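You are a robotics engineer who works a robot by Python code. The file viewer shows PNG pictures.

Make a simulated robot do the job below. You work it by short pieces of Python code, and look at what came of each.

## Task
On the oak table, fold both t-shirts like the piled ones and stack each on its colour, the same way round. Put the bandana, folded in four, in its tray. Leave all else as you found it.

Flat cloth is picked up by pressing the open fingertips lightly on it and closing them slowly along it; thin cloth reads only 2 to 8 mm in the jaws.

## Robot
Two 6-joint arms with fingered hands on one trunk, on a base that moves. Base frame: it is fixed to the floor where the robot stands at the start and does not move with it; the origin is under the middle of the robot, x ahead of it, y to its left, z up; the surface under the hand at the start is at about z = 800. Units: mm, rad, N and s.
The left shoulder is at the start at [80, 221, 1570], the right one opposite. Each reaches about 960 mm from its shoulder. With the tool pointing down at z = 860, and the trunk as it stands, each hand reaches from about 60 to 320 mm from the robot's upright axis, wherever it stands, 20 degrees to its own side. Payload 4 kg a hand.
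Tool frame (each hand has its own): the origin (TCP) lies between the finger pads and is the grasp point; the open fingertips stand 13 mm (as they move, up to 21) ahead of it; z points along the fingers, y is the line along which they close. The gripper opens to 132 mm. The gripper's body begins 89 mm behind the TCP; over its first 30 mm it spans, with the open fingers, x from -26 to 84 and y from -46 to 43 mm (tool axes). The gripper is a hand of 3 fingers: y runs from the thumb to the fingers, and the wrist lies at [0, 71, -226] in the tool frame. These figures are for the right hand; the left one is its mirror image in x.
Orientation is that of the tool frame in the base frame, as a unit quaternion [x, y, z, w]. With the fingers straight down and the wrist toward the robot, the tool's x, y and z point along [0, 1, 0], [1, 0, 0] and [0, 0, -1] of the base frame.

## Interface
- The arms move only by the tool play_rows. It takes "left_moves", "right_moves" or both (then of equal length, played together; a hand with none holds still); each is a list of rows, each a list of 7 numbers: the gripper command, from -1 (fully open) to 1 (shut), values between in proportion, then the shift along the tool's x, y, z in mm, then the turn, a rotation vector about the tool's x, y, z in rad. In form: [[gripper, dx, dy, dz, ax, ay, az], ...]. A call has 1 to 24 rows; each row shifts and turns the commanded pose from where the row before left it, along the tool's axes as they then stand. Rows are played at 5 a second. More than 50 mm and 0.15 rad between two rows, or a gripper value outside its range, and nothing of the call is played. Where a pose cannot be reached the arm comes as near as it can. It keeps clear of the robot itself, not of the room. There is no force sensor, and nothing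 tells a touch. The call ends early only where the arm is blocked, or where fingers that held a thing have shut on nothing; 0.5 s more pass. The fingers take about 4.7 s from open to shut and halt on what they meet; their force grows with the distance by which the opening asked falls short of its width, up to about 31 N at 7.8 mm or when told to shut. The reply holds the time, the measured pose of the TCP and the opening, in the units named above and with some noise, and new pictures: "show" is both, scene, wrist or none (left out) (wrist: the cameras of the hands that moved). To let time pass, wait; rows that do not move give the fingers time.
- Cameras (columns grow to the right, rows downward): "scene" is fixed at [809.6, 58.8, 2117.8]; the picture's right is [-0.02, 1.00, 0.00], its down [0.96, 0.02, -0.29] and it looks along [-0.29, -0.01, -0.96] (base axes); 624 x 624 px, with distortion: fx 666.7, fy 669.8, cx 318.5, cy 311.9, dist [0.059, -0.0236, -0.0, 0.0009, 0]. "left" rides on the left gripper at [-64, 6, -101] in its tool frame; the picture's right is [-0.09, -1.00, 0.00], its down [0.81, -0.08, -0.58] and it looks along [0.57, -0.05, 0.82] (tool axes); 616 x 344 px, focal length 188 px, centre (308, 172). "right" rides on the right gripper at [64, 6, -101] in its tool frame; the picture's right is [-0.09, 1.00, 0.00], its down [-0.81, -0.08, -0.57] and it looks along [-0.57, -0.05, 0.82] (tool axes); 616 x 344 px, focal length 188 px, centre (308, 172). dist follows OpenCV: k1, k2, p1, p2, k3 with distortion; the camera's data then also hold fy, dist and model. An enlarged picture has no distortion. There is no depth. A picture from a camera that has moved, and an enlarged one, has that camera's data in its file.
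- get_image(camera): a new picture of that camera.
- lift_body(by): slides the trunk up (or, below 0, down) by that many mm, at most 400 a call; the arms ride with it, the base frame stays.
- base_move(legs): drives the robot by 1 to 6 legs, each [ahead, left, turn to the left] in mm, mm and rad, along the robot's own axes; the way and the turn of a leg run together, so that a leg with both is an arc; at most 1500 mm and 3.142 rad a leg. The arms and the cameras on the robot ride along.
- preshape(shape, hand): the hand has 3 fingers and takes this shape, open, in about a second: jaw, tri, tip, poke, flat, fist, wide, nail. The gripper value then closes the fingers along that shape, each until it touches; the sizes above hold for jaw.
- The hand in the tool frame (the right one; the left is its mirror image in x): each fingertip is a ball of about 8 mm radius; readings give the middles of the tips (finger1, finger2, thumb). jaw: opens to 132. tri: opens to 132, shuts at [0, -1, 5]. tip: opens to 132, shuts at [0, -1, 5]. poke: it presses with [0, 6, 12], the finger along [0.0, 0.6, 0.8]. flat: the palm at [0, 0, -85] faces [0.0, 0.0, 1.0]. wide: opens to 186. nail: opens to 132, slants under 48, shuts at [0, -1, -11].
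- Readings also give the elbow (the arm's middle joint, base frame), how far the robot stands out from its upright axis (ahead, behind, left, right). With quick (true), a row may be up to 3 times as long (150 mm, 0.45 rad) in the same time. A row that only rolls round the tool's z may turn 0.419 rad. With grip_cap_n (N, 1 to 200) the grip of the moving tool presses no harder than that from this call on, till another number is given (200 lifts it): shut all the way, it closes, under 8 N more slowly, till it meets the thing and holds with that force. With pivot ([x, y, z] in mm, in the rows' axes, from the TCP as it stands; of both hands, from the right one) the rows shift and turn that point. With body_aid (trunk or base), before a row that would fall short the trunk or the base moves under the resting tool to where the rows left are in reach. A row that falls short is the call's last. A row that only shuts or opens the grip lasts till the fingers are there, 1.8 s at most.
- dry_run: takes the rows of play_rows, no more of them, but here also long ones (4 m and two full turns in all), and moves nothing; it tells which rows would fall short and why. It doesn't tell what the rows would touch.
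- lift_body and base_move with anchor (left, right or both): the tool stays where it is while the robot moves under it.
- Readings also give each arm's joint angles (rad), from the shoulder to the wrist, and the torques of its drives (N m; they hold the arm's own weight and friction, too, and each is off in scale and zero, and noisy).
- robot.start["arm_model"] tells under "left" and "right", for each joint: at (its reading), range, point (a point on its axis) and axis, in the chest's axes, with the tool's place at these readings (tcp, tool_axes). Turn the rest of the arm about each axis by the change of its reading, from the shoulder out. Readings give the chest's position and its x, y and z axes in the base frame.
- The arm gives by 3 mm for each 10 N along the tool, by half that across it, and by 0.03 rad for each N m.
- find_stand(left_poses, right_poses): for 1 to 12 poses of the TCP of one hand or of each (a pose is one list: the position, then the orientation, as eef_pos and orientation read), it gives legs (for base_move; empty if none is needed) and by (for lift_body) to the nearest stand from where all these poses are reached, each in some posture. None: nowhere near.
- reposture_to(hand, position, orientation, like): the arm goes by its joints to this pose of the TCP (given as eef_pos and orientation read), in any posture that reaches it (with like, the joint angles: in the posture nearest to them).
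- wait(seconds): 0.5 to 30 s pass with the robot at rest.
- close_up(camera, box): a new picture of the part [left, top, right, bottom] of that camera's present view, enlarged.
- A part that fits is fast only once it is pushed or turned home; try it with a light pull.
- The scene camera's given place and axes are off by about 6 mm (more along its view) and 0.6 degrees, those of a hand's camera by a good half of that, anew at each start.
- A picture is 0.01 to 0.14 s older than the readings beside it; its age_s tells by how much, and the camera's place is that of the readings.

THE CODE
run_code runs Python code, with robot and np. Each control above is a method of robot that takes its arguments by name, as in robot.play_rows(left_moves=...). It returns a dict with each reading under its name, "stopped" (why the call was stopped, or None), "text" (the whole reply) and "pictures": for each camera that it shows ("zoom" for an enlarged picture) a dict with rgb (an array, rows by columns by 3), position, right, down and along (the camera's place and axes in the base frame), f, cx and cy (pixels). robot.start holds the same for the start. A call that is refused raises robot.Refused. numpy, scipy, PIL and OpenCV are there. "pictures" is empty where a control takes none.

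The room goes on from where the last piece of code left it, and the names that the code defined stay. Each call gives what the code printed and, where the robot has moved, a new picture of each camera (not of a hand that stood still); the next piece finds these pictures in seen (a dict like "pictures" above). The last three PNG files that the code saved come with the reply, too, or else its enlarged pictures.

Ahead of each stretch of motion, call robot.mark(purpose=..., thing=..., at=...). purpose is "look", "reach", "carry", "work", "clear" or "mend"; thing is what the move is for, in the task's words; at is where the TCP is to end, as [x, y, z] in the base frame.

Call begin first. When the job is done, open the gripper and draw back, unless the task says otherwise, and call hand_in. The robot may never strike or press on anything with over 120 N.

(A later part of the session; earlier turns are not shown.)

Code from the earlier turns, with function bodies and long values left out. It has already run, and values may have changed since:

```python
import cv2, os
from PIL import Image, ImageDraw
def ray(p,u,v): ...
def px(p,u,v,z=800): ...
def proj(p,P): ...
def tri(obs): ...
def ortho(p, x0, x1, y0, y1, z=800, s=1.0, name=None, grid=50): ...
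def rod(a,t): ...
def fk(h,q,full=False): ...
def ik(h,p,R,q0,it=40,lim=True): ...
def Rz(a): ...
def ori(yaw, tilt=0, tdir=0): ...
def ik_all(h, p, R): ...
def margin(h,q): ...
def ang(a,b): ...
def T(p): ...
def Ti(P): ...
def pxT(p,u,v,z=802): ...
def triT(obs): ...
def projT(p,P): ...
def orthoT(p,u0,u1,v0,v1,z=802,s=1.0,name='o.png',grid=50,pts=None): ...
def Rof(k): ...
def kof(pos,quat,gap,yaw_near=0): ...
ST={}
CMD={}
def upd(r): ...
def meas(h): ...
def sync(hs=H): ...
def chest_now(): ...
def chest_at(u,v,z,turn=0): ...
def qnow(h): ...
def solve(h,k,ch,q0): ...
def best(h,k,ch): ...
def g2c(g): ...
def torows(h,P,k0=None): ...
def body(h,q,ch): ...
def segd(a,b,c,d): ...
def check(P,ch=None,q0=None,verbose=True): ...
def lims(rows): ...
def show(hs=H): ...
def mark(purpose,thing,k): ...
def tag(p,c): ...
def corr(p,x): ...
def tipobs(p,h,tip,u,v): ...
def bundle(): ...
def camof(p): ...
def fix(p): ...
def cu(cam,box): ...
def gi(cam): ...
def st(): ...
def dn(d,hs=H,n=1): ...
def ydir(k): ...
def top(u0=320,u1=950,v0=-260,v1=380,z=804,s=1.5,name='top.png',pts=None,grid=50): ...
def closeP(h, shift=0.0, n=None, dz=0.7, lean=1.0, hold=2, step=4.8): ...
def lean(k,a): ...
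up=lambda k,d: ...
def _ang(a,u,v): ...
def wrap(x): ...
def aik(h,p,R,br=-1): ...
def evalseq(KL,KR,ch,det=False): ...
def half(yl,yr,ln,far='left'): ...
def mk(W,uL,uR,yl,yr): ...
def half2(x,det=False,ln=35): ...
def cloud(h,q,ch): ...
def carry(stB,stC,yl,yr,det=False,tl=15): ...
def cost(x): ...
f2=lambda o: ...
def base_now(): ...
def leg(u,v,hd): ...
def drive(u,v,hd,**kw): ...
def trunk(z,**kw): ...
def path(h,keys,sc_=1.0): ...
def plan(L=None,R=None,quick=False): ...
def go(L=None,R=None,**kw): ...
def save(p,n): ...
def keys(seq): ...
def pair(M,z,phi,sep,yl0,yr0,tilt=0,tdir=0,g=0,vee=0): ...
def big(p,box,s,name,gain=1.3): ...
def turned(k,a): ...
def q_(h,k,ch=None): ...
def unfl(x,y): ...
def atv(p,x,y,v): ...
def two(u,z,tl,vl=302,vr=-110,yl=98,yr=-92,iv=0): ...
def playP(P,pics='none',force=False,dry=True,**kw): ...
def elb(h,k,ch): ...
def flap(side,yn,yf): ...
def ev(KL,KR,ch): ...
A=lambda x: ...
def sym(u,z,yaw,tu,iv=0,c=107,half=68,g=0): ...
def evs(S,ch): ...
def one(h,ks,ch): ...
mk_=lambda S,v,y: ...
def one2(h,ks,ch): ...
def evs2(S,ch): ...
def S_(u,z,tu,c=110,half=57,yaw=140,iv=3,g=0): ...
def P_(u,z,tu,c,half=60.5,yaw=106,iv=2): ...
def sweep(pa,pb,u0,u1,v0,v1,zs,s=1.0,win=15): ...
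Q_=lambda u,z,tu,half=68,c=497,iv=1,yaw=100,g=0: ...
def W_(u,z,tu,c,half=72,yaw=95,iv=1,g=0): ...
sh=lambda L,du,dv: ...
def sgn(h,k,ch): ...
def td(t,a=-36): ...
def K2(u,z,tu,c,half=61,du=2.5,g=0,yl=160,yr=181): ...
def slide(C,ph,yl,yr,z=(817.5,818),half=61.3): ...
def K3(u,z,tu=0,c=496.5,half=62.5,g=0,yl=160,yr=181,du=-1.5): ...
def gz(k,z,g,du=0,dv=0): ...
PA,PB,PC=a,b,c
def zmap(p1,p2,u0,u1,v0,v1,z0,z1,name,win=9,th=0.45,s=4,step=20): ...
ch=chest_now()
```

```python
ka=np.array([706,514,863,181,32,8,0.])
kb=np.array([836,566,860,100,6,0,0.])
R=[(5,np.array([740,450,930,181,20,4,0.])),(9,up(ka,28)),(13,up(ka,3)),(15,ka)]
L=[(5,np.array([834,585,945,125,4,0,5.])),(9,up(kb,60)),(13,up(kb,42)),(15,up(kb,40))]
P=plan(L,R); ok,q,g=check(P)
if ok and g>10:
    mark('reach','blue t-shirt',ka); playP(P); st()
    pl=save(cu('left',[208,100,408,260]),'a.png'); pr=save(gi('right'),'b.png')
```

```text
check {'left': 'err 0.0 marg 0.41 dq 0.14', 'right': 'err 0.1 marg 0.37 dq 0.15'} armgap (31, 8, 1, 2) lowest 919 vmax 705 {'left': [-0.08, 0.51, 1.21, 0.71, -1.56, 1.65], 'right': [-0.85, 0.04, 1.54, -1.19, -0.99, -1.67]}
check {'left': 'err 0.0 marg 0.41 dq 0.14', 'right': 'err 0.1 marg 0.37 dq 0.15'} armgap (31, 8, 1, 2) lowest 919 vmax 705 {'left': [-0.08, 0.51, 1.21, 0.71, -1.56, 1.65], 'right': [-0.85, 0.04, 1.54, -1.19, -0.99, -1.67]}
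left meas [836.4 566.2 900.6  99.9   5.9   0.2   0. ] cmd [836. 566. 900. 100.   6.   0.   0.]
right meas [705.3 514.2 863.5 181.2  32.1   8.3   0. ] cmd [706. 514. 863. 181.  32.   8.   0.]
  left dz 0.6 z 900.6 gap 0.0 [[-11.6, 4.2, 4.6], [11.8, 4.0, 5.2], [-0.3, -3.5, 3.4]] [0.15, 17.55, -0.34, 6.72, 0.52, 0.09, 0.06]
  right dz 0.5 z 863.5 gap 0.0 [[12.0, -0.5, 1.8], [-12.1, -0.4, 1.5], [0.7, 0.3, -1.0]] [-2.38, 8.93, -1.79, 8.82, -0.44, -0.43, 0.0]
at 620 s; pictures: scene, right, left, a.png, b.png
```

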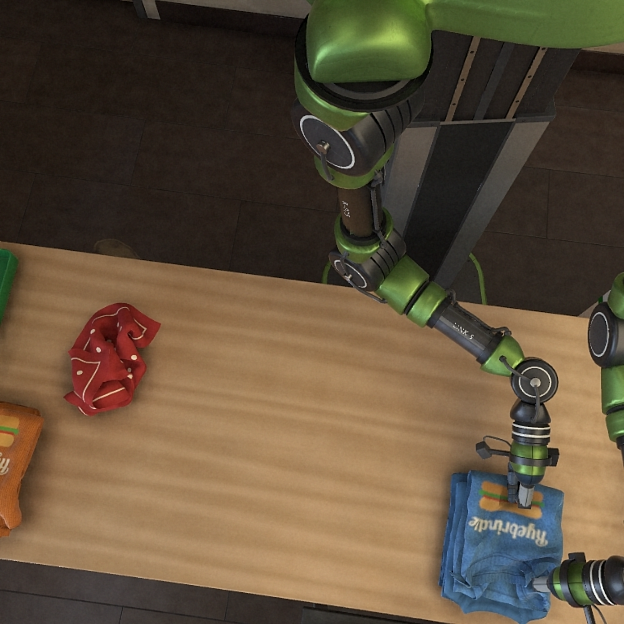

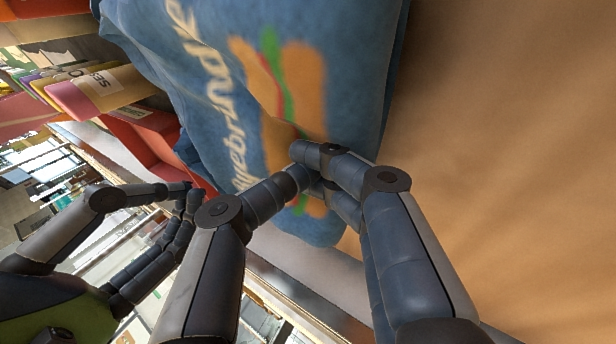

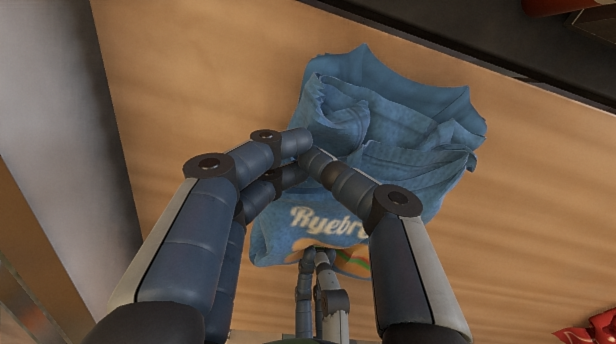

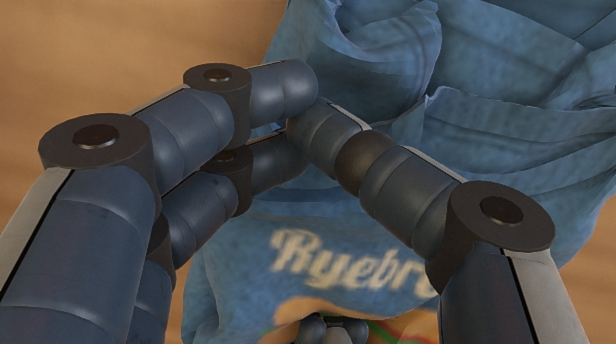

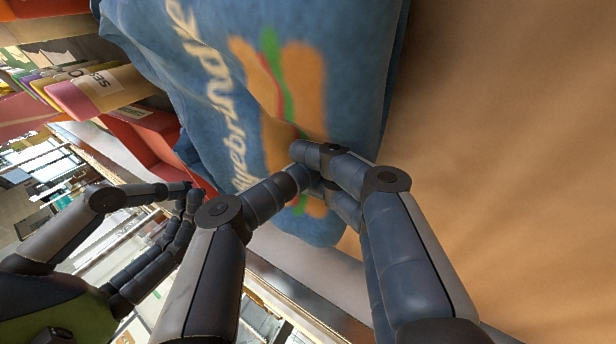

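```python
ka[2]=857.5
mark('work','blue t-shirt',ka)
go(R=[(2,ka)]); st()
PC=top(650,930,370,630,z=862,s=3.3,name='top.png',grid=20)
PA=save(cu('left',[290,40,500,200]),'a.png')
```

```text
check {'right': 'err 0.1 marg 1.01 dq 0.02'} armgap (47, 0, 1, 2) lowest 914 vmax 698 {'right': [-0.85, 0.05, 1.52, -1.2, -0.98, -1.65]}
right meas [705.1 514.8 859.6 181.   32.1   8.2   0. ] cmd [706.  514.  857.5 181.   32.    8.    0. ]
  left dz 0.7 z 900.7 gap 0.0 [[-11.2, 5.4, 5.7], [11.8, 4.0, 5.2], [-0.3, -3.5, 3.4]] [-0.3, 17.42, -0.42, 6.81, 0.45, 0.1, 0.02]
  right dz 2.1 z 859.6 gap 0.0 [[11.8, -2.8, 2.6], [-12.1, -0.4, 1.5], [0.7, 0.3, -1.0]] [-2.0, 7.8, -2.4, 8.31, 0.09, -0.28, 0.12]
at 621 s; pictures: scene, right, top.png, a.png
```

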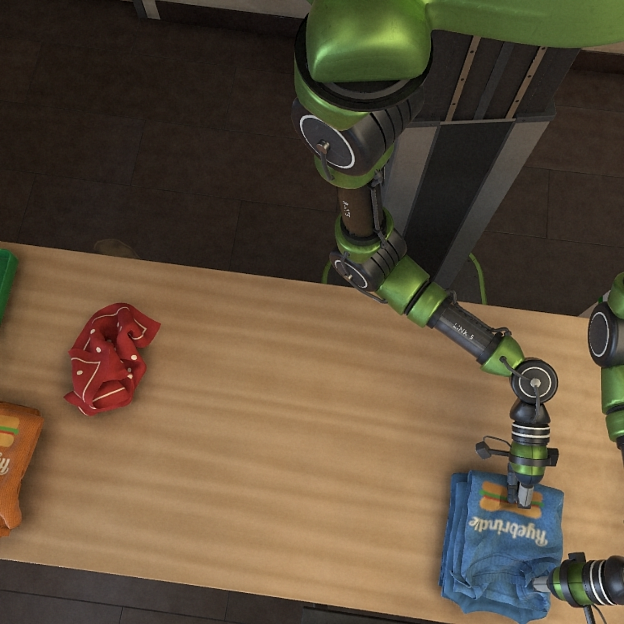

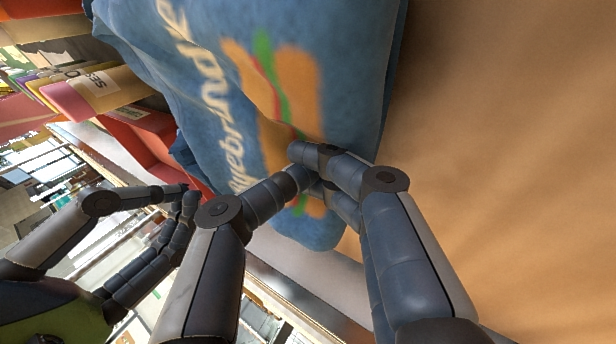

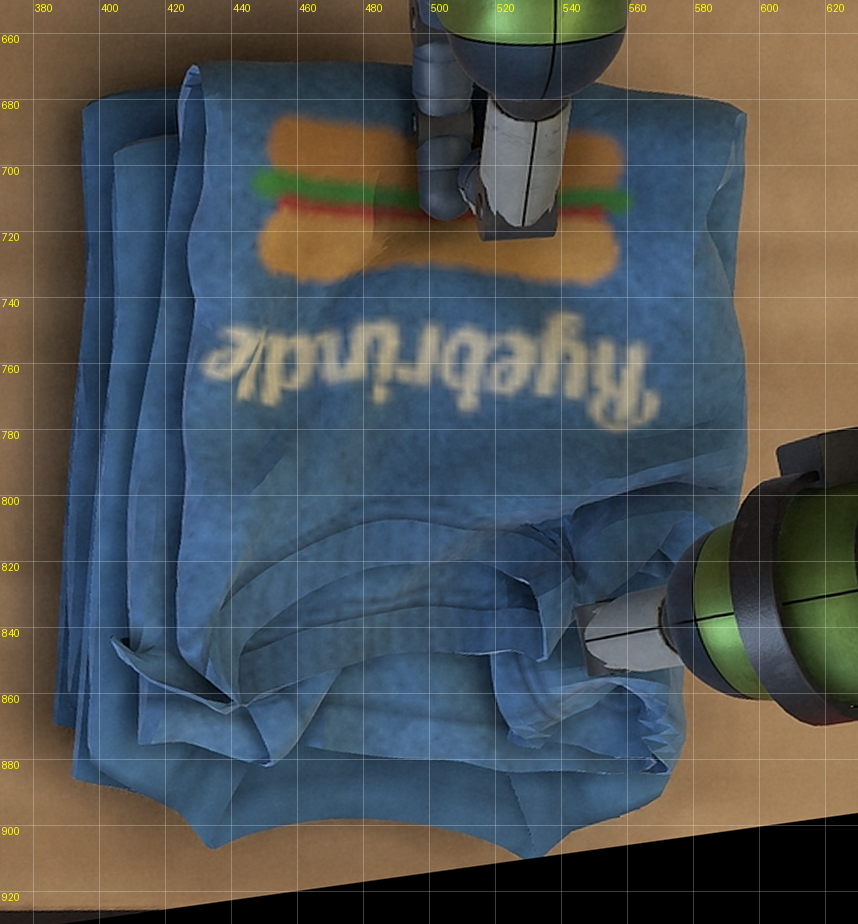

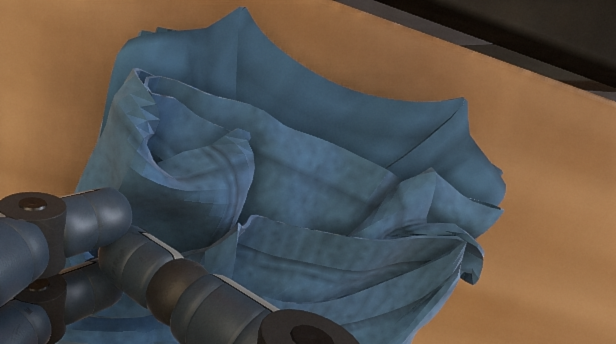

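```python
k1=np.array([838,564,860.5,100,6,0,0.]); k2=np.array([880,560,860.5,100,8,0,0.]); k3=np.array([884,562,905,95,12,0,10.])
mark('work','blue t-shirt',k2)
go(L=[(3,up(k1,6)),(5,k1),(11,k2),(13,up(k2,10)+[4,0,0,0,1,0,0]),(16,k3)]); st()
PC=top(650,930,370,630,z=862,s=3.3,name='top.png',grid=20)
PA=save(gi('left'),'a.png')
```

```text
check {'left': 'err 0.1 marg 0.49 dq 0.07'} armgap (44, 4, 1, 2) lowest 917 vmax 697 {'left': [-0.09, 0.61, 1.03, 0.72, -1.47, 1.48]}
left meas [884.  561.7 905.5  95.2  12.   -0.    9.9] cmd [884. 562. 905.  95.  12.   0.  10.]
  left dz 0.5 z 905.5 gap 9.9 [[-12.3, 13.6, 5.4], [11.9, 12.0, 4.2], [-0.2, -14.2, 3.7]] [0.21, 18.84, -0.42, 6.74, 0.58, 0.08, -0.01]
  right dz 2.1 z 859.6 gap 0.0 [[11.8, -2.8, 2.6], [-12.1, -0.4, 1.5], [0.7, 0.3, -1.0]] [-2.45, 8.36, -1.85, 7.9, -0.12, -0.46, 0.04]
at 625 s; pictures: scene, left, top.png, a.png
```

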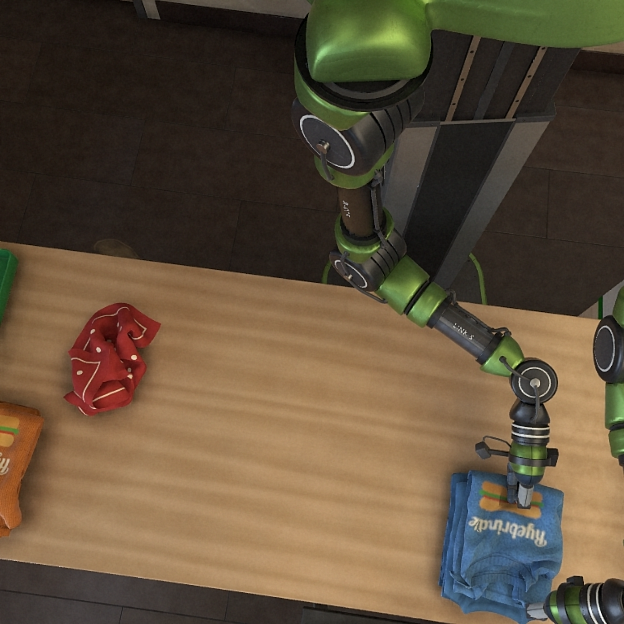

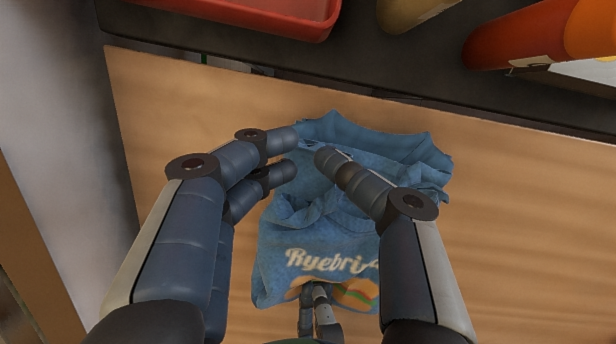

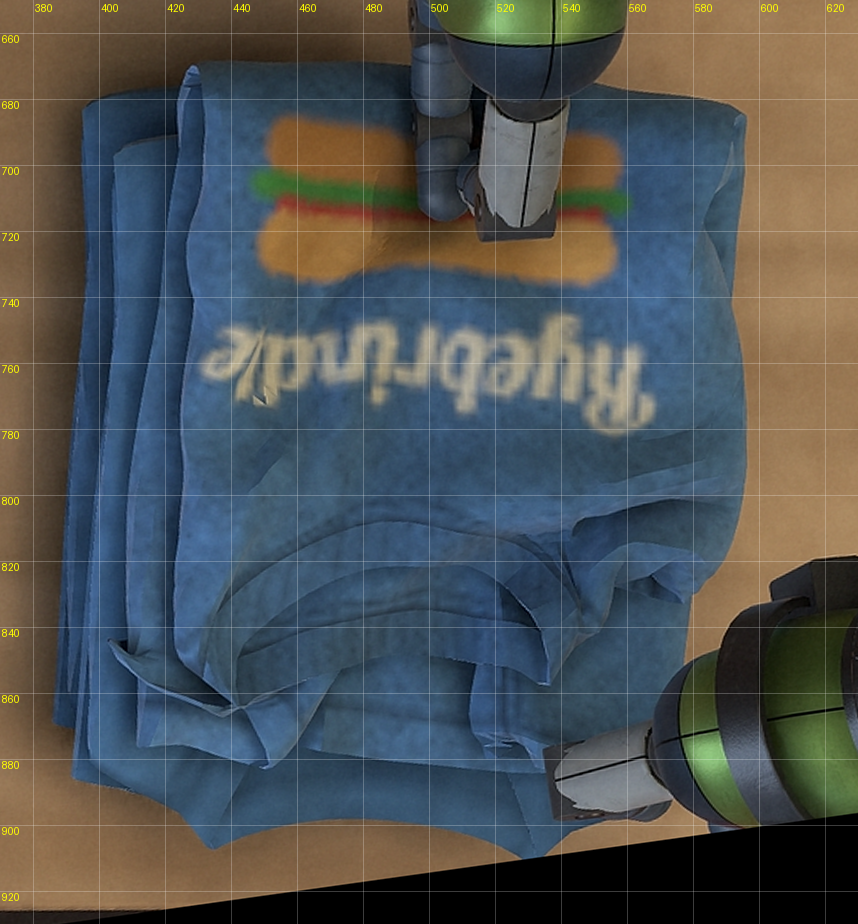

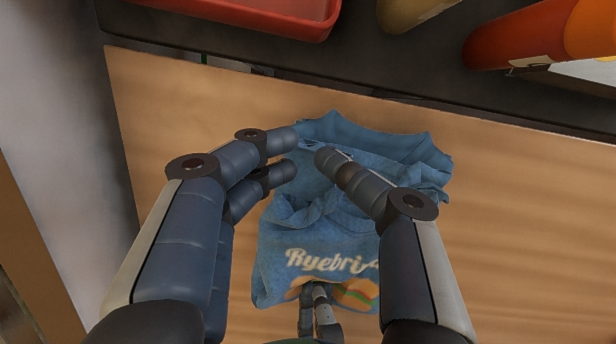

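```python
PA=cu('left',[250,130,400,250])
PC=top(770,910,480,620,z=870,s=5,name='top.png',grid=10)
orthoT(PA,770,910,480,620,870,5,'oa.png',10)
zmap(PA,PC,770,910,480,620,840,900,'z1.png',step=10,s=5)
print(Ti(np.array(PA['position'])),Ti(np.array(fix(PC)['position'])))
```

```text
[ 924.7  574.3 1017.5] [ 793.7  152.6 2108.7]
at 625 s; pictures: top.png, oa.png, z1.png
```

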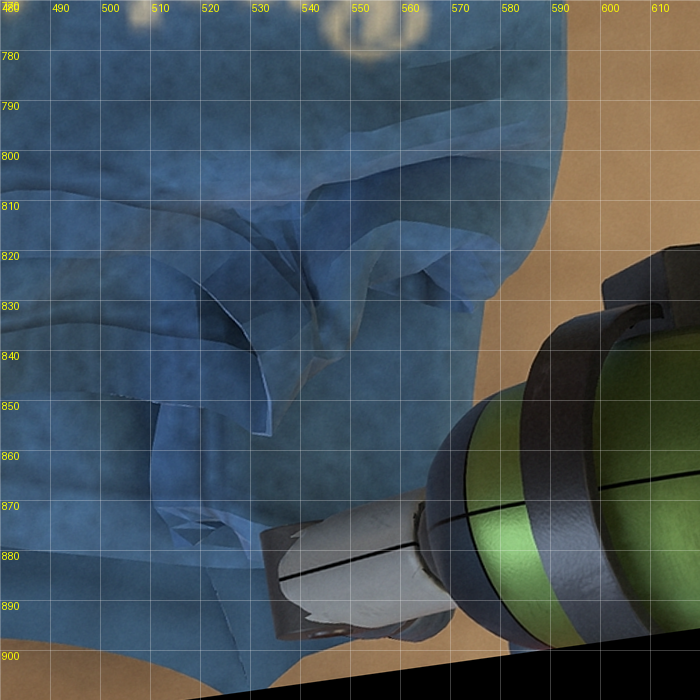

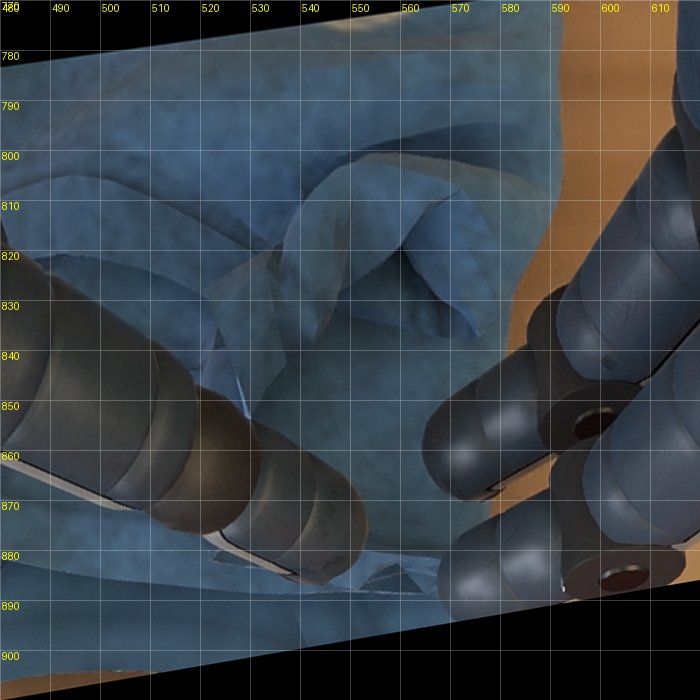

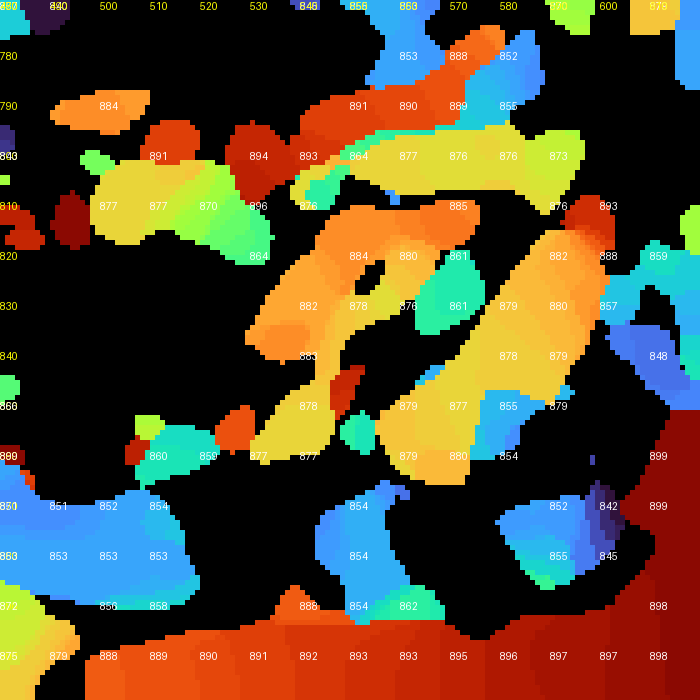

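```python
ch=chest_now()
kp=np.array([825,555,877.5,52,6,0,26.])
for e in ([866,577,870,30,15,0,0],[866,577,870,35,20,0,0],[866,577,870,40,15,0,0],[866,577,870,30,25,0,0],[850,568,905,42,15,0,0]):
    print(e,np.round(ev([kp,np.array(e,float)],[CMD['right']]*2,ch),2))
L=[(4,np.array([850,560,912,68,10,0,22.])),(7,up(kp,26)),(11,kp)]
P=plan(L); ok,q,g=check(P)
if ok and g>10:
    mark('reach','blue t-shirt',kp); playP(P); st()
    PA=save(cu('left',[208,100,408,260]),'a.png'); PC=top(770,910,480,620,z=875,s=5,name='top.png',grid=10)
```

```text
[866, 577, 870, 30, 15, 0, 0] [ 0.1 60.  79. ]
[866, 577, 870, 35, 20, 0, 0] [ 0.1 60.  79. ]
[866, 577, 870, 40, 15, 0, 0] [ 0.1 60.  79. ]
[866, 577, 870, 30, 25, 0, 0] [ 0.1 50.4 79. ]
[850, 568, 905, 42, 15, 0, 0] [ 0.1 58.3 79. ]
check {'left': 'err 0.1 marg 0.03 dq 0.10'} armgap (56, 0, 0, 2) lowest 917 vmax 695 {'left': [-0.13, 0.66, 0.89, 0.54, -1.91, 0.91]}
check {'left': 'err 0.1 marg 0.03 dq 0.10'} armgap (56, 0, 0, 2) lowest 917 vmax 695 {'left': [-0.13, 0.66, 0.89, 0.54, -1.91, 0.91]}
left meas [825.1 555.1 878.9  52.3   6.   -0.1  25.5] cmd [825.  555.  877.5  52.    6.    0.   26. ]
  left dz 1.4 z 878.9 gap 25.5 [[-12.0, 20.7, 5.4], [12.7, 20.7, 4.8], [0.2, -21.4, 4.3]] [-0.04, 18.26, -0.3, 6.27, 0.28, -0.13, -0.01]
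  right dz 2.2 z 859.7 gap 0.0 [[11.8, -2.8, 2.6], [-12.1, -0.4, 1.5], [0.7, 0.3, -1.0]] [-1.98, 7.36, -2.54, 7.97, -0.11, -0.46, 0.05]
at 628 s; pictures: scene, left, a.png, top.png
```

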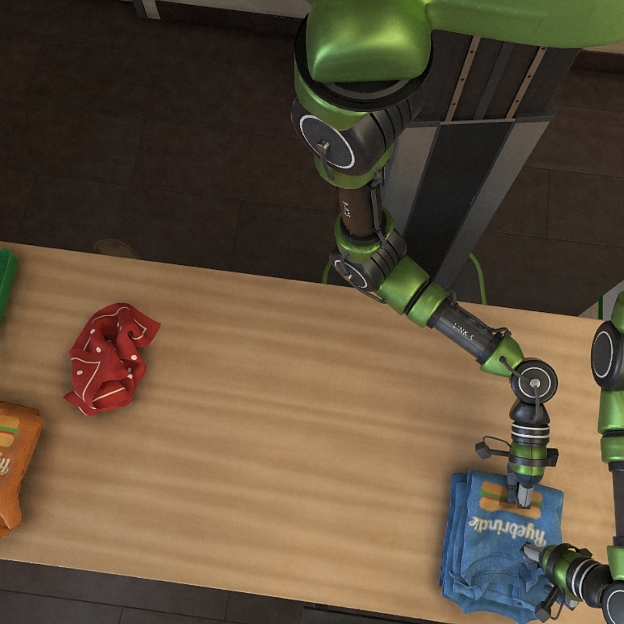

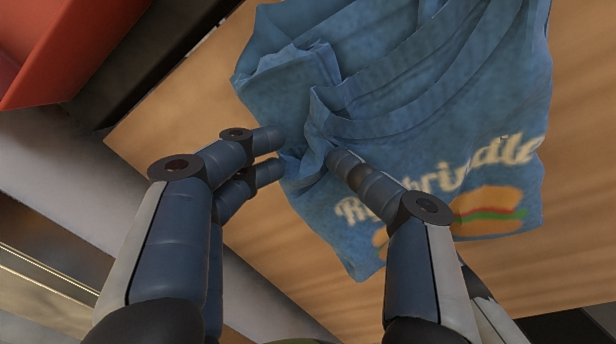

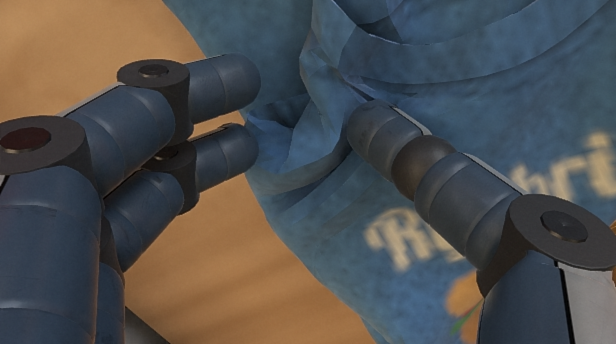

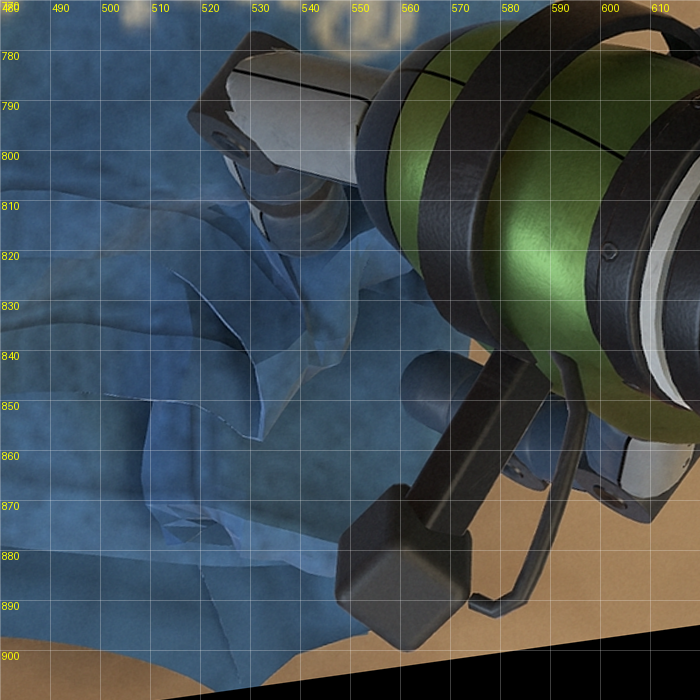

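```python
mark('work','blue t-shirt',kp)
playP({'left':closeP('left',shift=-8,dz=-2.5,lean=0)}); st()
k=CMD['left'].copy()
go(L=[(4,np.array([838,558,893,46,11,0,0.]))]); st()
PA=save(gi('left'),'a.png'); PC=top(650,930,370,630,z=865,s=3.3,name='top.png',grid=20)
```

```text
check {'left': 'err 0.0 marg 0.10 dq 0.04'} armgap (53, 7, 0, 2) lowest 917 vmax 672 {'left': [-0.14, 0.64, 0.92, 0.55, -1.91, 0.93]}
left meas [820.8 548.  875.9  52.3   6.   -0.1  10.2] cmd [820.1 548.7 875.   52.    6.    0.    0. ]
  left dz 0.9 z 875.9 gap 10.2 [[-12.1, 6.4, 2.2], [12.6, 6.3, 3.2], [0.1, -5.6, -0.9]] [-0.17, 18.23, -0.38, 6.56, 0.41, -0.22, 0.01]
  right dz 2.2 z 859.7 gap 0.0 [[11.8, -2.8, 2.6], [-12.1, -0.4, 1.5], [0.7, 0.3, -1.0]] [-2.73, 7.99, -2.19, 8.15, -0.13, -0.45, 0.04]
check {'left': 'err 0.0 marg 0.07 dq 0.04'} armgap (53, 0, 0, 2) lowest 917 vmax 671 {'left': [-0.13, 0.65, 0.97, 0.5, -1.93, 0.81]}
left meas [837.7 557.4 893.8  46.   11.1   0.1   9.9] cmd [838. 558. 893.  46.  11.   0.   0.]
  left dz 0.8 z 893.8 gap 9.9 [[-12.1, 6.4, 2.2], [12.6, 6.3, 3.2], [0.1, -5.6, -0.9]] [0.27, 18.46, -0.29, 7.02, 0.26, -0.18, -0.01]
  right dz 2.1 z 859.6 gap 0.0 [[11.8, -2.8, 2.6], [-12.1, -0.4, 1.5], [0.7, 0.3, -1.0]] [-3.04, 7.95, -2.1, 7.06, -0.15, -0.45, 0.02]
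at 631 s; pictures: scene, left, a.png, top.png
```

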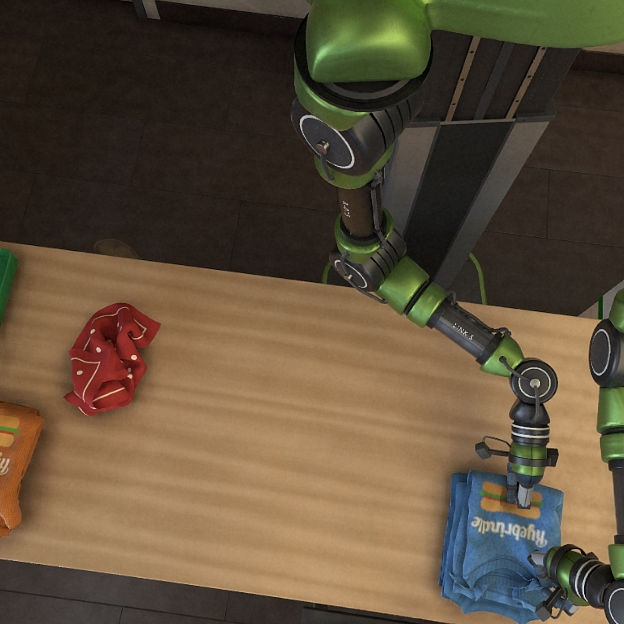

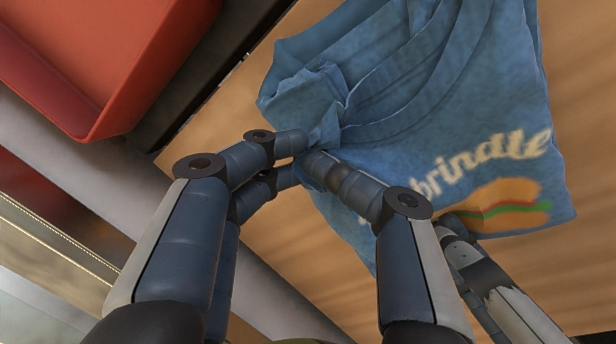

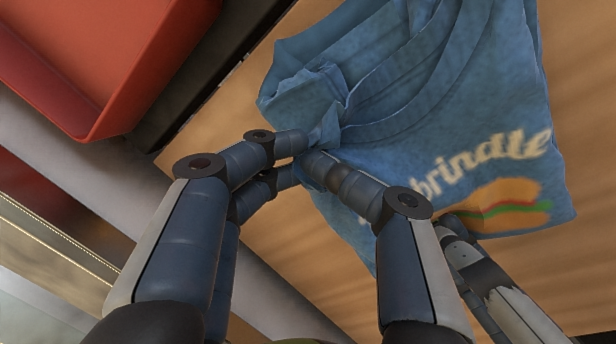

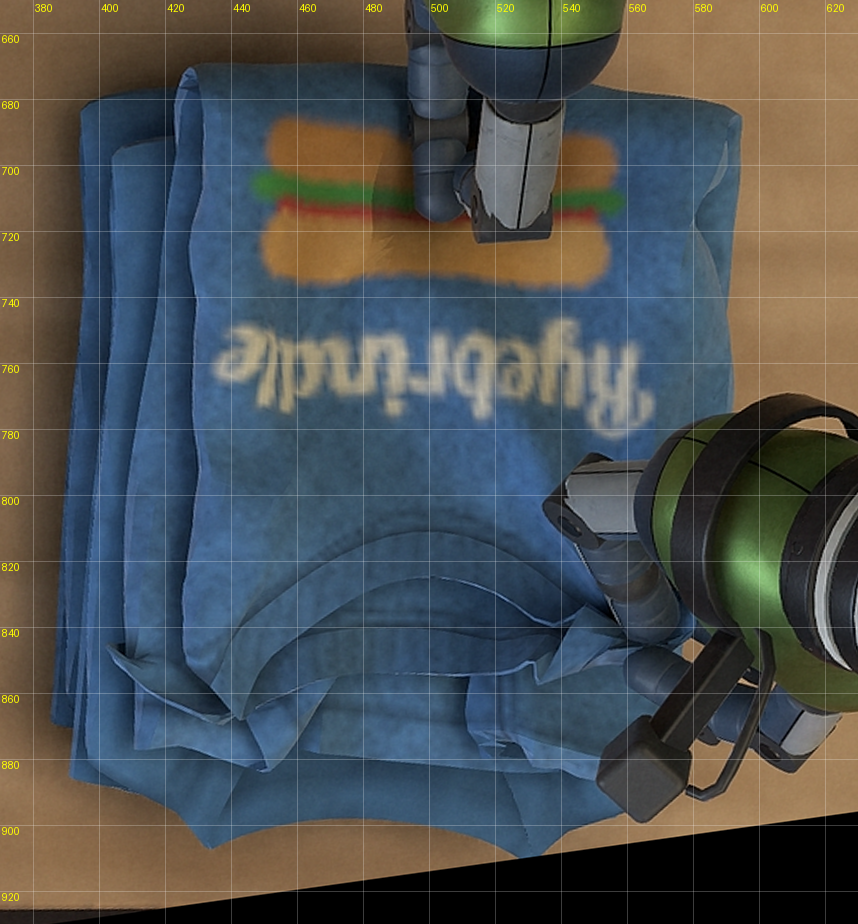

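```python
k1=np.array([848,562,882,36,13,0,0.]); k2=np.array([853,563,863,30,13,0,0.])
y=ydir(k2); y[2]=0
k3=k2.copy(); k3[6]=26; k3[:3]+=y*13; k3[2]=865.5
k4=k3.copy(); k4[2]=900; k4[6]=28; k4[4]=18
k5=np.array([835,600,950,70,15,0,20.])
L=[(3,k1),(7,k2),(8,k2),(14,k3),(17,k4),(22,k5)]
P=plan(L); ok,q,g=check(P)
if ok and g>10:
    mark('work','blue t-shirt',k3); playP(P); st()
    PA=save(gi('left'),'a.png'); PC=top(650,930,370,630,z=862,s=3.3,name='top.png',grid=20)
```

```text
check {'left': 'err 0.0 marg 0.03 dq 0.14'} armgap (57, 30, 0, 2) lowest 917 vmax 728 {'left': [-0.03, 0.54, 1.31, 0.68, -1.9, 1.18]}
check {'left': 'err 0.0 marg 0.03 dq 0.14'} armgap (57, 30, 0, 2) lowest 917 vmax 728 {'left': [-0.03, 0.54, 1.31, 0.68, -1.9, 1.18]}
left meas [835.  599.5 950.9  70.1  14.9  -0.1  19. ] cmd [835. 600. 950.  70.  15.   0.  20.]
  left dz 0.9 z 950.9 gap 19.0 [[-11.1, 17.8, 5.9], [11.0, 19.0, 4.2], [0.3, -19.3, 4.5]] [0.1, 16.78, -0.17, 6.86, 0.56, 0.04, 0.06]
  right dz 2.0 z 859.5 gap 0.0 [[11.8, -2.8, 2.6], [-12.1, -0.4, 1.5], [0.7, 0.3, -1.0]] [-3.52, 7.84, -1.95, 8.01, -0.03, -0.54, 0.06]
at 639 s; pictures: scene, left, a.png, top.png
```

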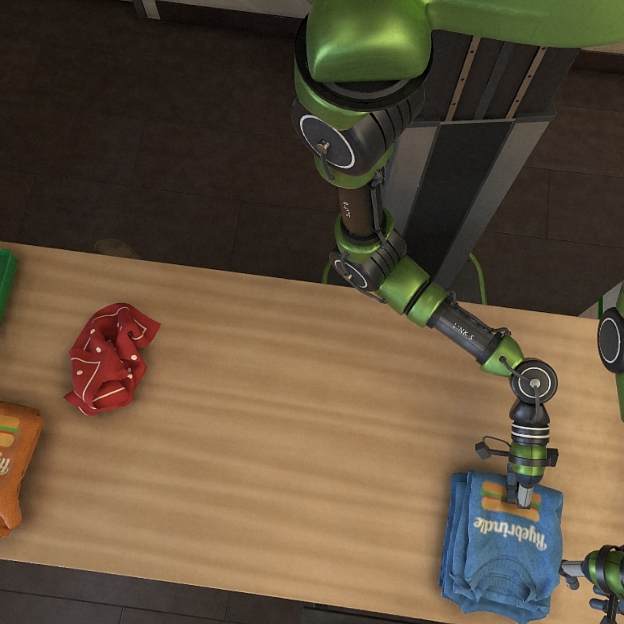

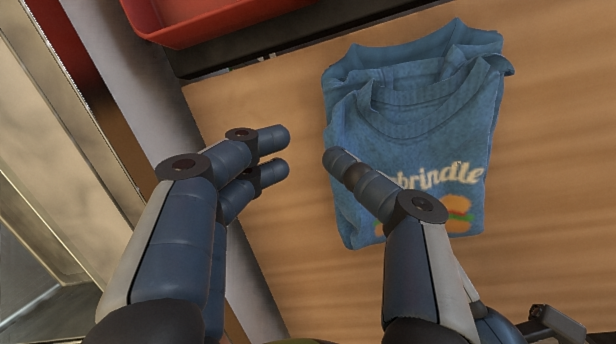

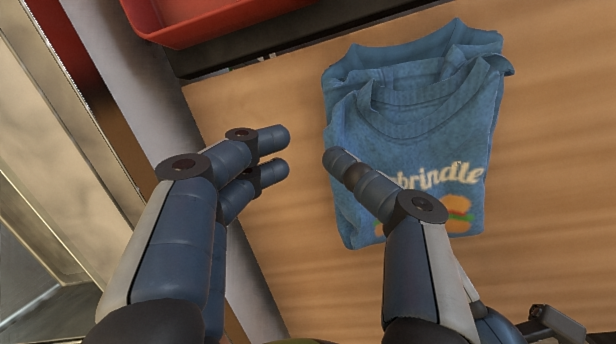

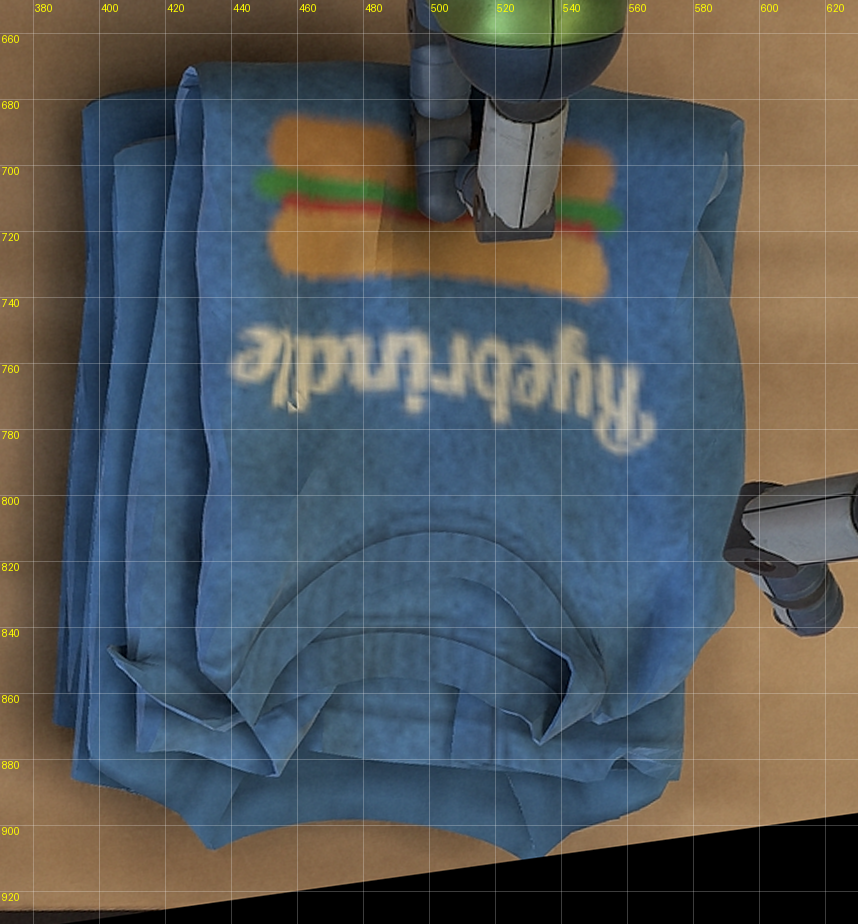

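```python
PA=save(cu('left',[310,10,530,260]),'a.png')
PC=top(660,920,380,620,z=862,s=3.3,name='t0.png',grid=20)
zmap(PA,PC,660,920,380,620,836,900,'z1.png',step=20,s=3,win=13,th=0.3)
b=save(cu('left',[440,35,530,100]),'b.png')
```

```text
at 639 s; pictures: t0.png, z1.png, b.png
```

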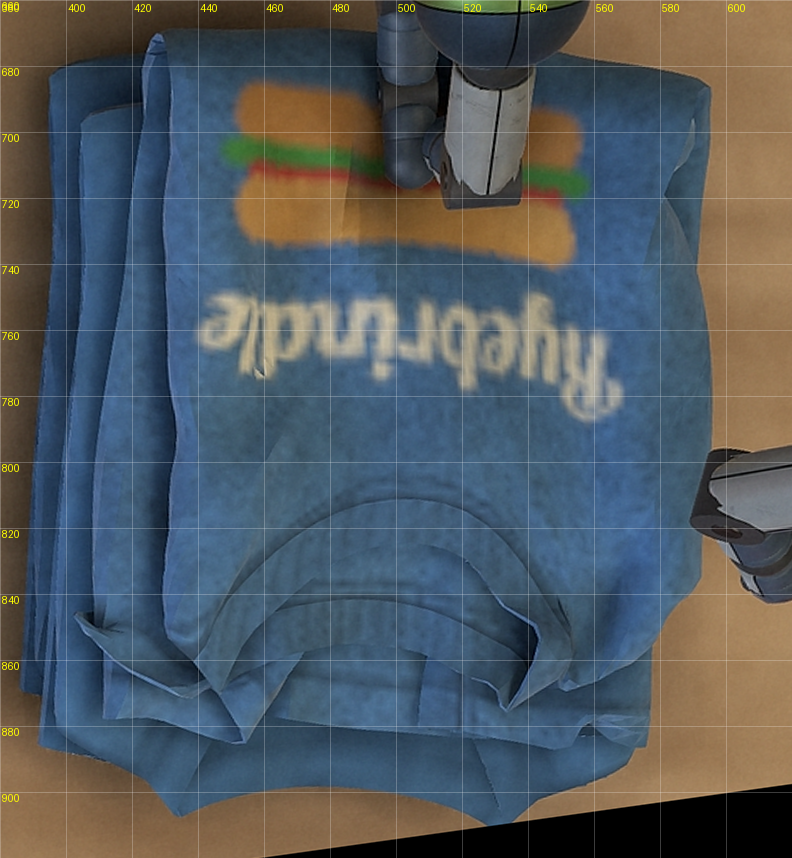

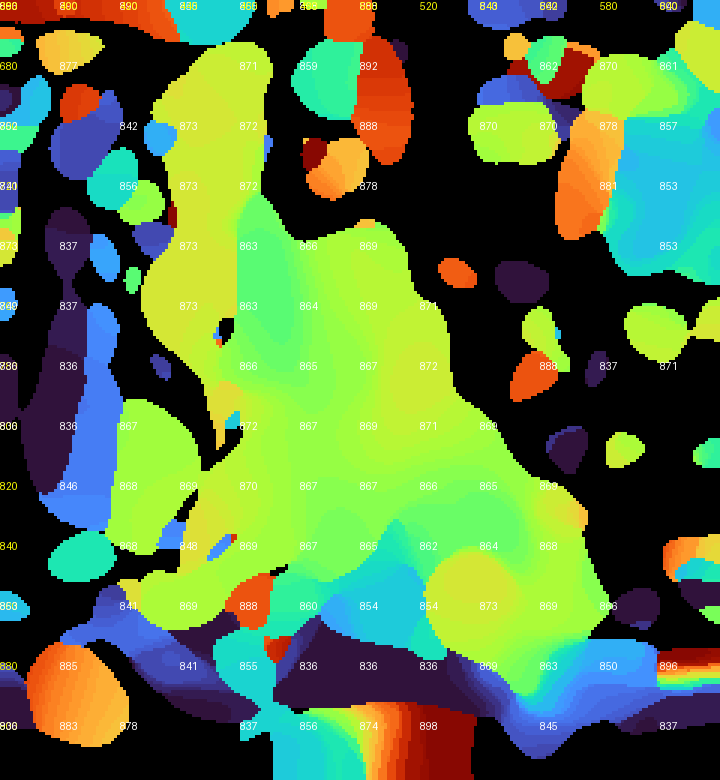

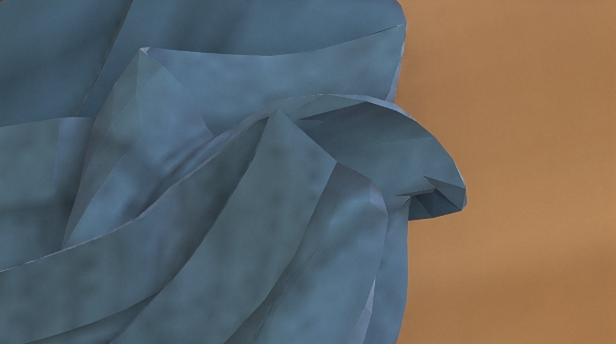

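```python
PB0=save(cu('scene',[55,292,175,428]),'a.png')
PB1=top(410,690,-400,-170,z=830,s=3.5,name='top.png',grid=20)
print(PB0['rgb'].shape)
```

```text
(624, 624, 3)
at 639 s; pictures: a.png, top.png
```

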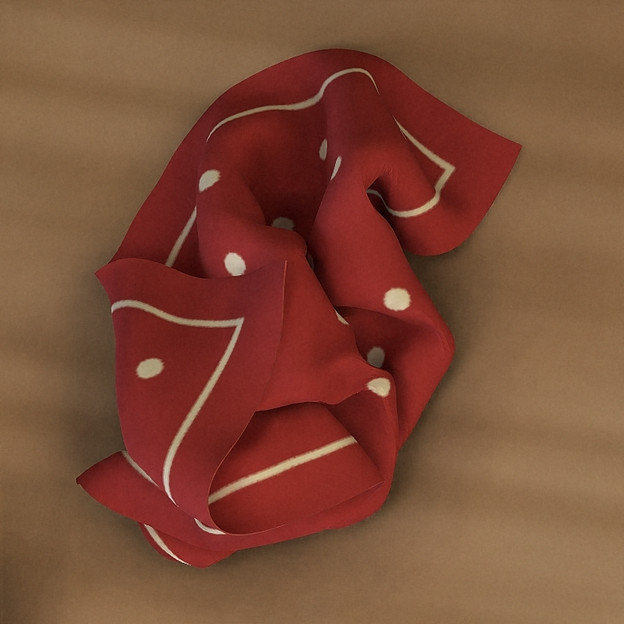

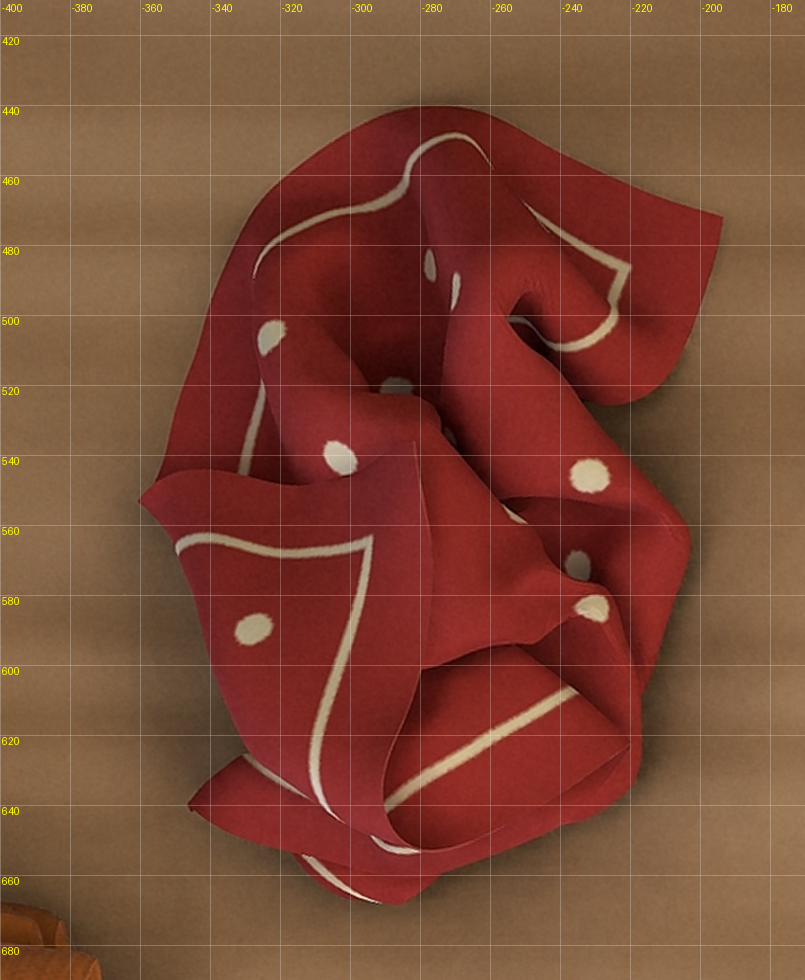

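```python
def BP(N,ph,t,z,tilt,half=178,s=0,g=0,yw=90,iv=0):
    f=np.array([np.cos(np.radians(ph)),np.sin(np.radians(ph))]); l=np.array([-f[1],f[0]]); c=np.array(N,float)+f*t+l*s
    return (np.r_[c+l*half,z,ph+yw,f*tilt-l*iv,g],np.r_[c-l*half,z,ph-yw,f*tilt+l*iv,g])
res=[]
for ph,N in ((-30,(500,-140)),(-25,(490,-130)),(-35,(510,-140))):
  seq=[(np.array([476,-130,930,70,0,0,20.]),np.array([552,-292,885,-90,0,0,20.])),(np.array([476,-228,815,70,0,0,20.]),np.array([560,-420,900,-90,0,0,0.])),
     BP(N,ph,20,1050,25,120,-60),BP(N,ph,0,1235,45),BP(N,ph,120,1120,35),BP(N,ph,260,1000,30),BP(N,ph,120,950,20),BP(N,ph,15,818,5)]
  for bu in (60,100,140,180):
    for bv in (-100,-50,0,50,100):
      for hd in (-35,-25,-15):
        for cz in (1585,):
            m,g,e=ev([a for a,b in seq],[b for a,b in seq],chest_at(bu,bv,cz,hd))
            if m>0: res.append((round(m,2),round(g),round(e),ph,bu,bv,hd,cz))
res.sort(reverse=True)
for r_ in res[:25]: print(r_)
print(len(res))
```

```text
0
at 639 s; pictures: none, as the robot has not moved
```

```python
ph,N=-30,(500,-140)
seq=[(np.array([476,-130,930,70,0,0,20.]),np.array([552,-292,885,-90,0,0,20.])),(np.array([476,-228,815,70,0,0,20.]),np.array([560,-420,900,-90,0,0,0.])),
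     BP(N,ph,20,1050,25,120,-60),BP(N,ph,0,1235,45),BP(N,ph,0,1235,60),BP(N,ph,120,1120,35),BP(N,ph,120,1120,50),BP(N,ph,260,1000,30),BP(N,ph,120,950,20),BP(N,ph,15,818,5)]
for b in ((60,50,-25),(140,0,-25),(140,-100,-15),(100,-200,0),(160,60,-30)):
    ch=chest_at(b[0],b[1],1585,b[2]); print(b)
    print('  L',[round(float(one('left',[a],ch)),2) for a,_ in seq]); print('  R',[round(float(one('right',[a],ch)),2) for _,a in seq])
```

```text
(60, 50, -25)
  L [0.56, 0.06, 0.45, 0.15, 0.17, 0.5, 0.56, 0.28, 0.53, 0.3]
  R [-0.04, -1.0, 0.33, 0.03, 0.06, 0.57, 0.4, 0.44, 0.64, 0.42]
(140, 0, -25)
  L [0.43, 0.4, 0.39, -0.05, -0.15, 0.42, 0.25, 0.58, 0.57, 0.52]
  R [0.44, 0.29, 0.29, -0.15, -0.07, 0.31, 0.29, 0.68, 0.4, 0.38]
(140, -100, -15)
  L [0.41, 0.49, 0.32, 0.01, -0.12, 0.27, 0.31, 0.55, 0.43, 0.48]
  R [0.54, 0.34, 0.26, -0.19, -0.07, 0.22, 0.26, 0.48, 0.32, 0.35]
(100, -200, 0)
  L [0.41, 0.43, 0.25, -0.08, 0.05, 0.17, 0.32, 0.26, 0.37, 0.21]
  R [0.58, 0.43, 0.28, -0.09, 0.04, 0.2, 0.27, 0.38, 0.38, 0.44]
(160, 60, -30)
  L [0.44, 0.33, 0.44, -0.1, -0.04, 0.37, 0.25, 0.61, 0.5, 0.48]
  R [0.37, 0.11, 0.21, -0.09, -0.03, 0.36, 0.24, 0.61, 0.5, 0.47]
at 639 s; pictures: none, as the robot has not moved
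```

```python
res=[]
for ph,N in ((-30,(510,-150)),(-25,(510,-130))):
 for bu,bv in ((60,0),(80,-20),(100,0),(100,-50),(120,20),(100,40),(80,20)):
  for hd in (-30,-20):
    ch=chest_at(bu,bv,1585,hd)
    m0=ev([np.array([476,-130,930,70,0,0,20.]),np.array([476,-228,815,70,0,0,20.])],[np.array([552,-292,885,-90,0,0,20.]),np.array([560,-400,900,-90,5,-10,0.])],ch)
    best=max(((ev(*[[k] for k in BP(N,ph,0,1225,tl,yw=yw,iv=iv)],ch)[0],tl,yw,iv) for tl in (35,45,55,65,75) for yw in (90,75,60) for iv in (0,-10,10)))
    res.append((round(min(m0[0],best[0]),2),round(m0[0],2),np.round(best,2).tolist(),ph,bu,bv,hd))
res.sort(reverse=True)
for r_ in res[:14]: print(r_)
```

```text
(np.float64(0.22), np.float64(0.23), [0.22, 75.0, 90.0, 10.0], -25, 100, 0, -30)
(np.float64(0.2), np.float64(0.29), [0.2, 75.0, 90.0, 10.0], -25, 120, 20, -30)
(np.float64(0.2), np.float64(0.23), [0.2, 75.0, 90.0, 10.0], -30, 100, 0, -30)
(np.float64(0.19), np.float64(0.29), [0.19, 75.0, 90.0, 10.0], -25, 80, -20, -20)
(np.float64(0.19), np.float64(0.29), [0.19, 75.0, 90.0, 10.0], -30, 120, 20, -30)
(np.float64(0.18), np.float64(0.28), [0.18, 75.0, 90.0, 0.0], -25, 100, -50, -30)
(np.float64(0.18), np.float64(0.18), [0.22, 75.0, 90.0, 10.0], -25, 60, 0, -20)
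(np.float64(0.18), np.float64(0.18), [0.2, 75.0, 90.0, 10.0], -30, 60, 0, -20)
(np.float64(0.17), np.float64(0.29), [0.17, 75.0, 90.0, 10.0], -30, 80, -20, -20)
(np.float64(0.17), np.float64(0.28), [0.17, 75.0, 90.0, 10.0], -25, 100, 0, -20)
(np.float64(0.17), np.float64(0.28), [0.17, 75.0, 90.0, -10.0], -30, 100, -50, -30)
(np.float64(0.17), np.float64(0.26), [0.17, 75.0, 90.0, 10.0], -25, 120, 20, -20)
(np.float64(0.17), np.float64(0.17), [0.23, 75.0, 90.0, 10.0], -25, 100, 40, -30)
(np.float64(0.17), np.float64(0.17), [0.23, 75.0, 90.0, 10.0], -30, 100, 40, -30)
at 639 s; pictures: none, as the robot has not moved
```

```python
def rebase(k,b_from,b_to):
    k=np.array(k,float); d=b_to[2]-b_from[2]; Rm=Rz(d)[:2,:2]
    k[:2]=np.array(b_to[:2])+Rm@(k[:2]-np.array(b_from[:2])); k[3]+=d; k[4:6]=Rm@k[4:6]; return k
B1=(90,0,-28)
preL=np.array([470,-120,975,70,0,0,22.]); preR=np.array([535,-300,975,-90,0,0,30.])
mark('clear','blue t-shirt',up(CMD['right'],165))
trunk(1585); CMD['right'][6]=0
b0=base_now()
kl=rebase(preL,B1,b0); kr=rebase(preR,B1,b0); print(kl,kr); show()
R=[(7,np.array([680,400,1010,125,35,5,5.])),(14,np.array([690,300,990,65,35,5,15.])),(21,np.array([700,330,980,5,20,5,25.])),(28,kr)]
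L=[(28,kl)]
P=plan(L,R); print(len(P['left'])); ok,q,g=check(P)
```

```text
chest [250.2, 319.6, 1584.9] None
[581.6 486.2 975.  108.4   0.    0.   22. ] [744.3 385.5 975.  -51.6   0.    0.   30. ]
left meas [ 835.2  600.1 1114.6   70.1   14.9   -0.1   19. ] cmd [ 835.2  600.1 1114.6   70.1   14.9   -0.1   20. ]
right meas [ 706.2  514.9 1021.9  181.2   32.     8.4    1. ] cmd [ 706.2  514.9 1021.9  181.2   32.     8.4    0. ]
31
check {'left': 'err 0.1 marg 0.11 dq 0.03', 'right': 'err 0.0 marg 0.02 dq 0.13'} armgap (61, 0, 0, 2) lowest 1022 vmax 726 {'left': [-0.26, -0.18, 1.83, 0.65, -1.39, 1.94], 'right': [-0.2, 0.33, 1.23, 0.68, -1.74, 1.34]}
at 642 s; pictures: scene, right, left
```

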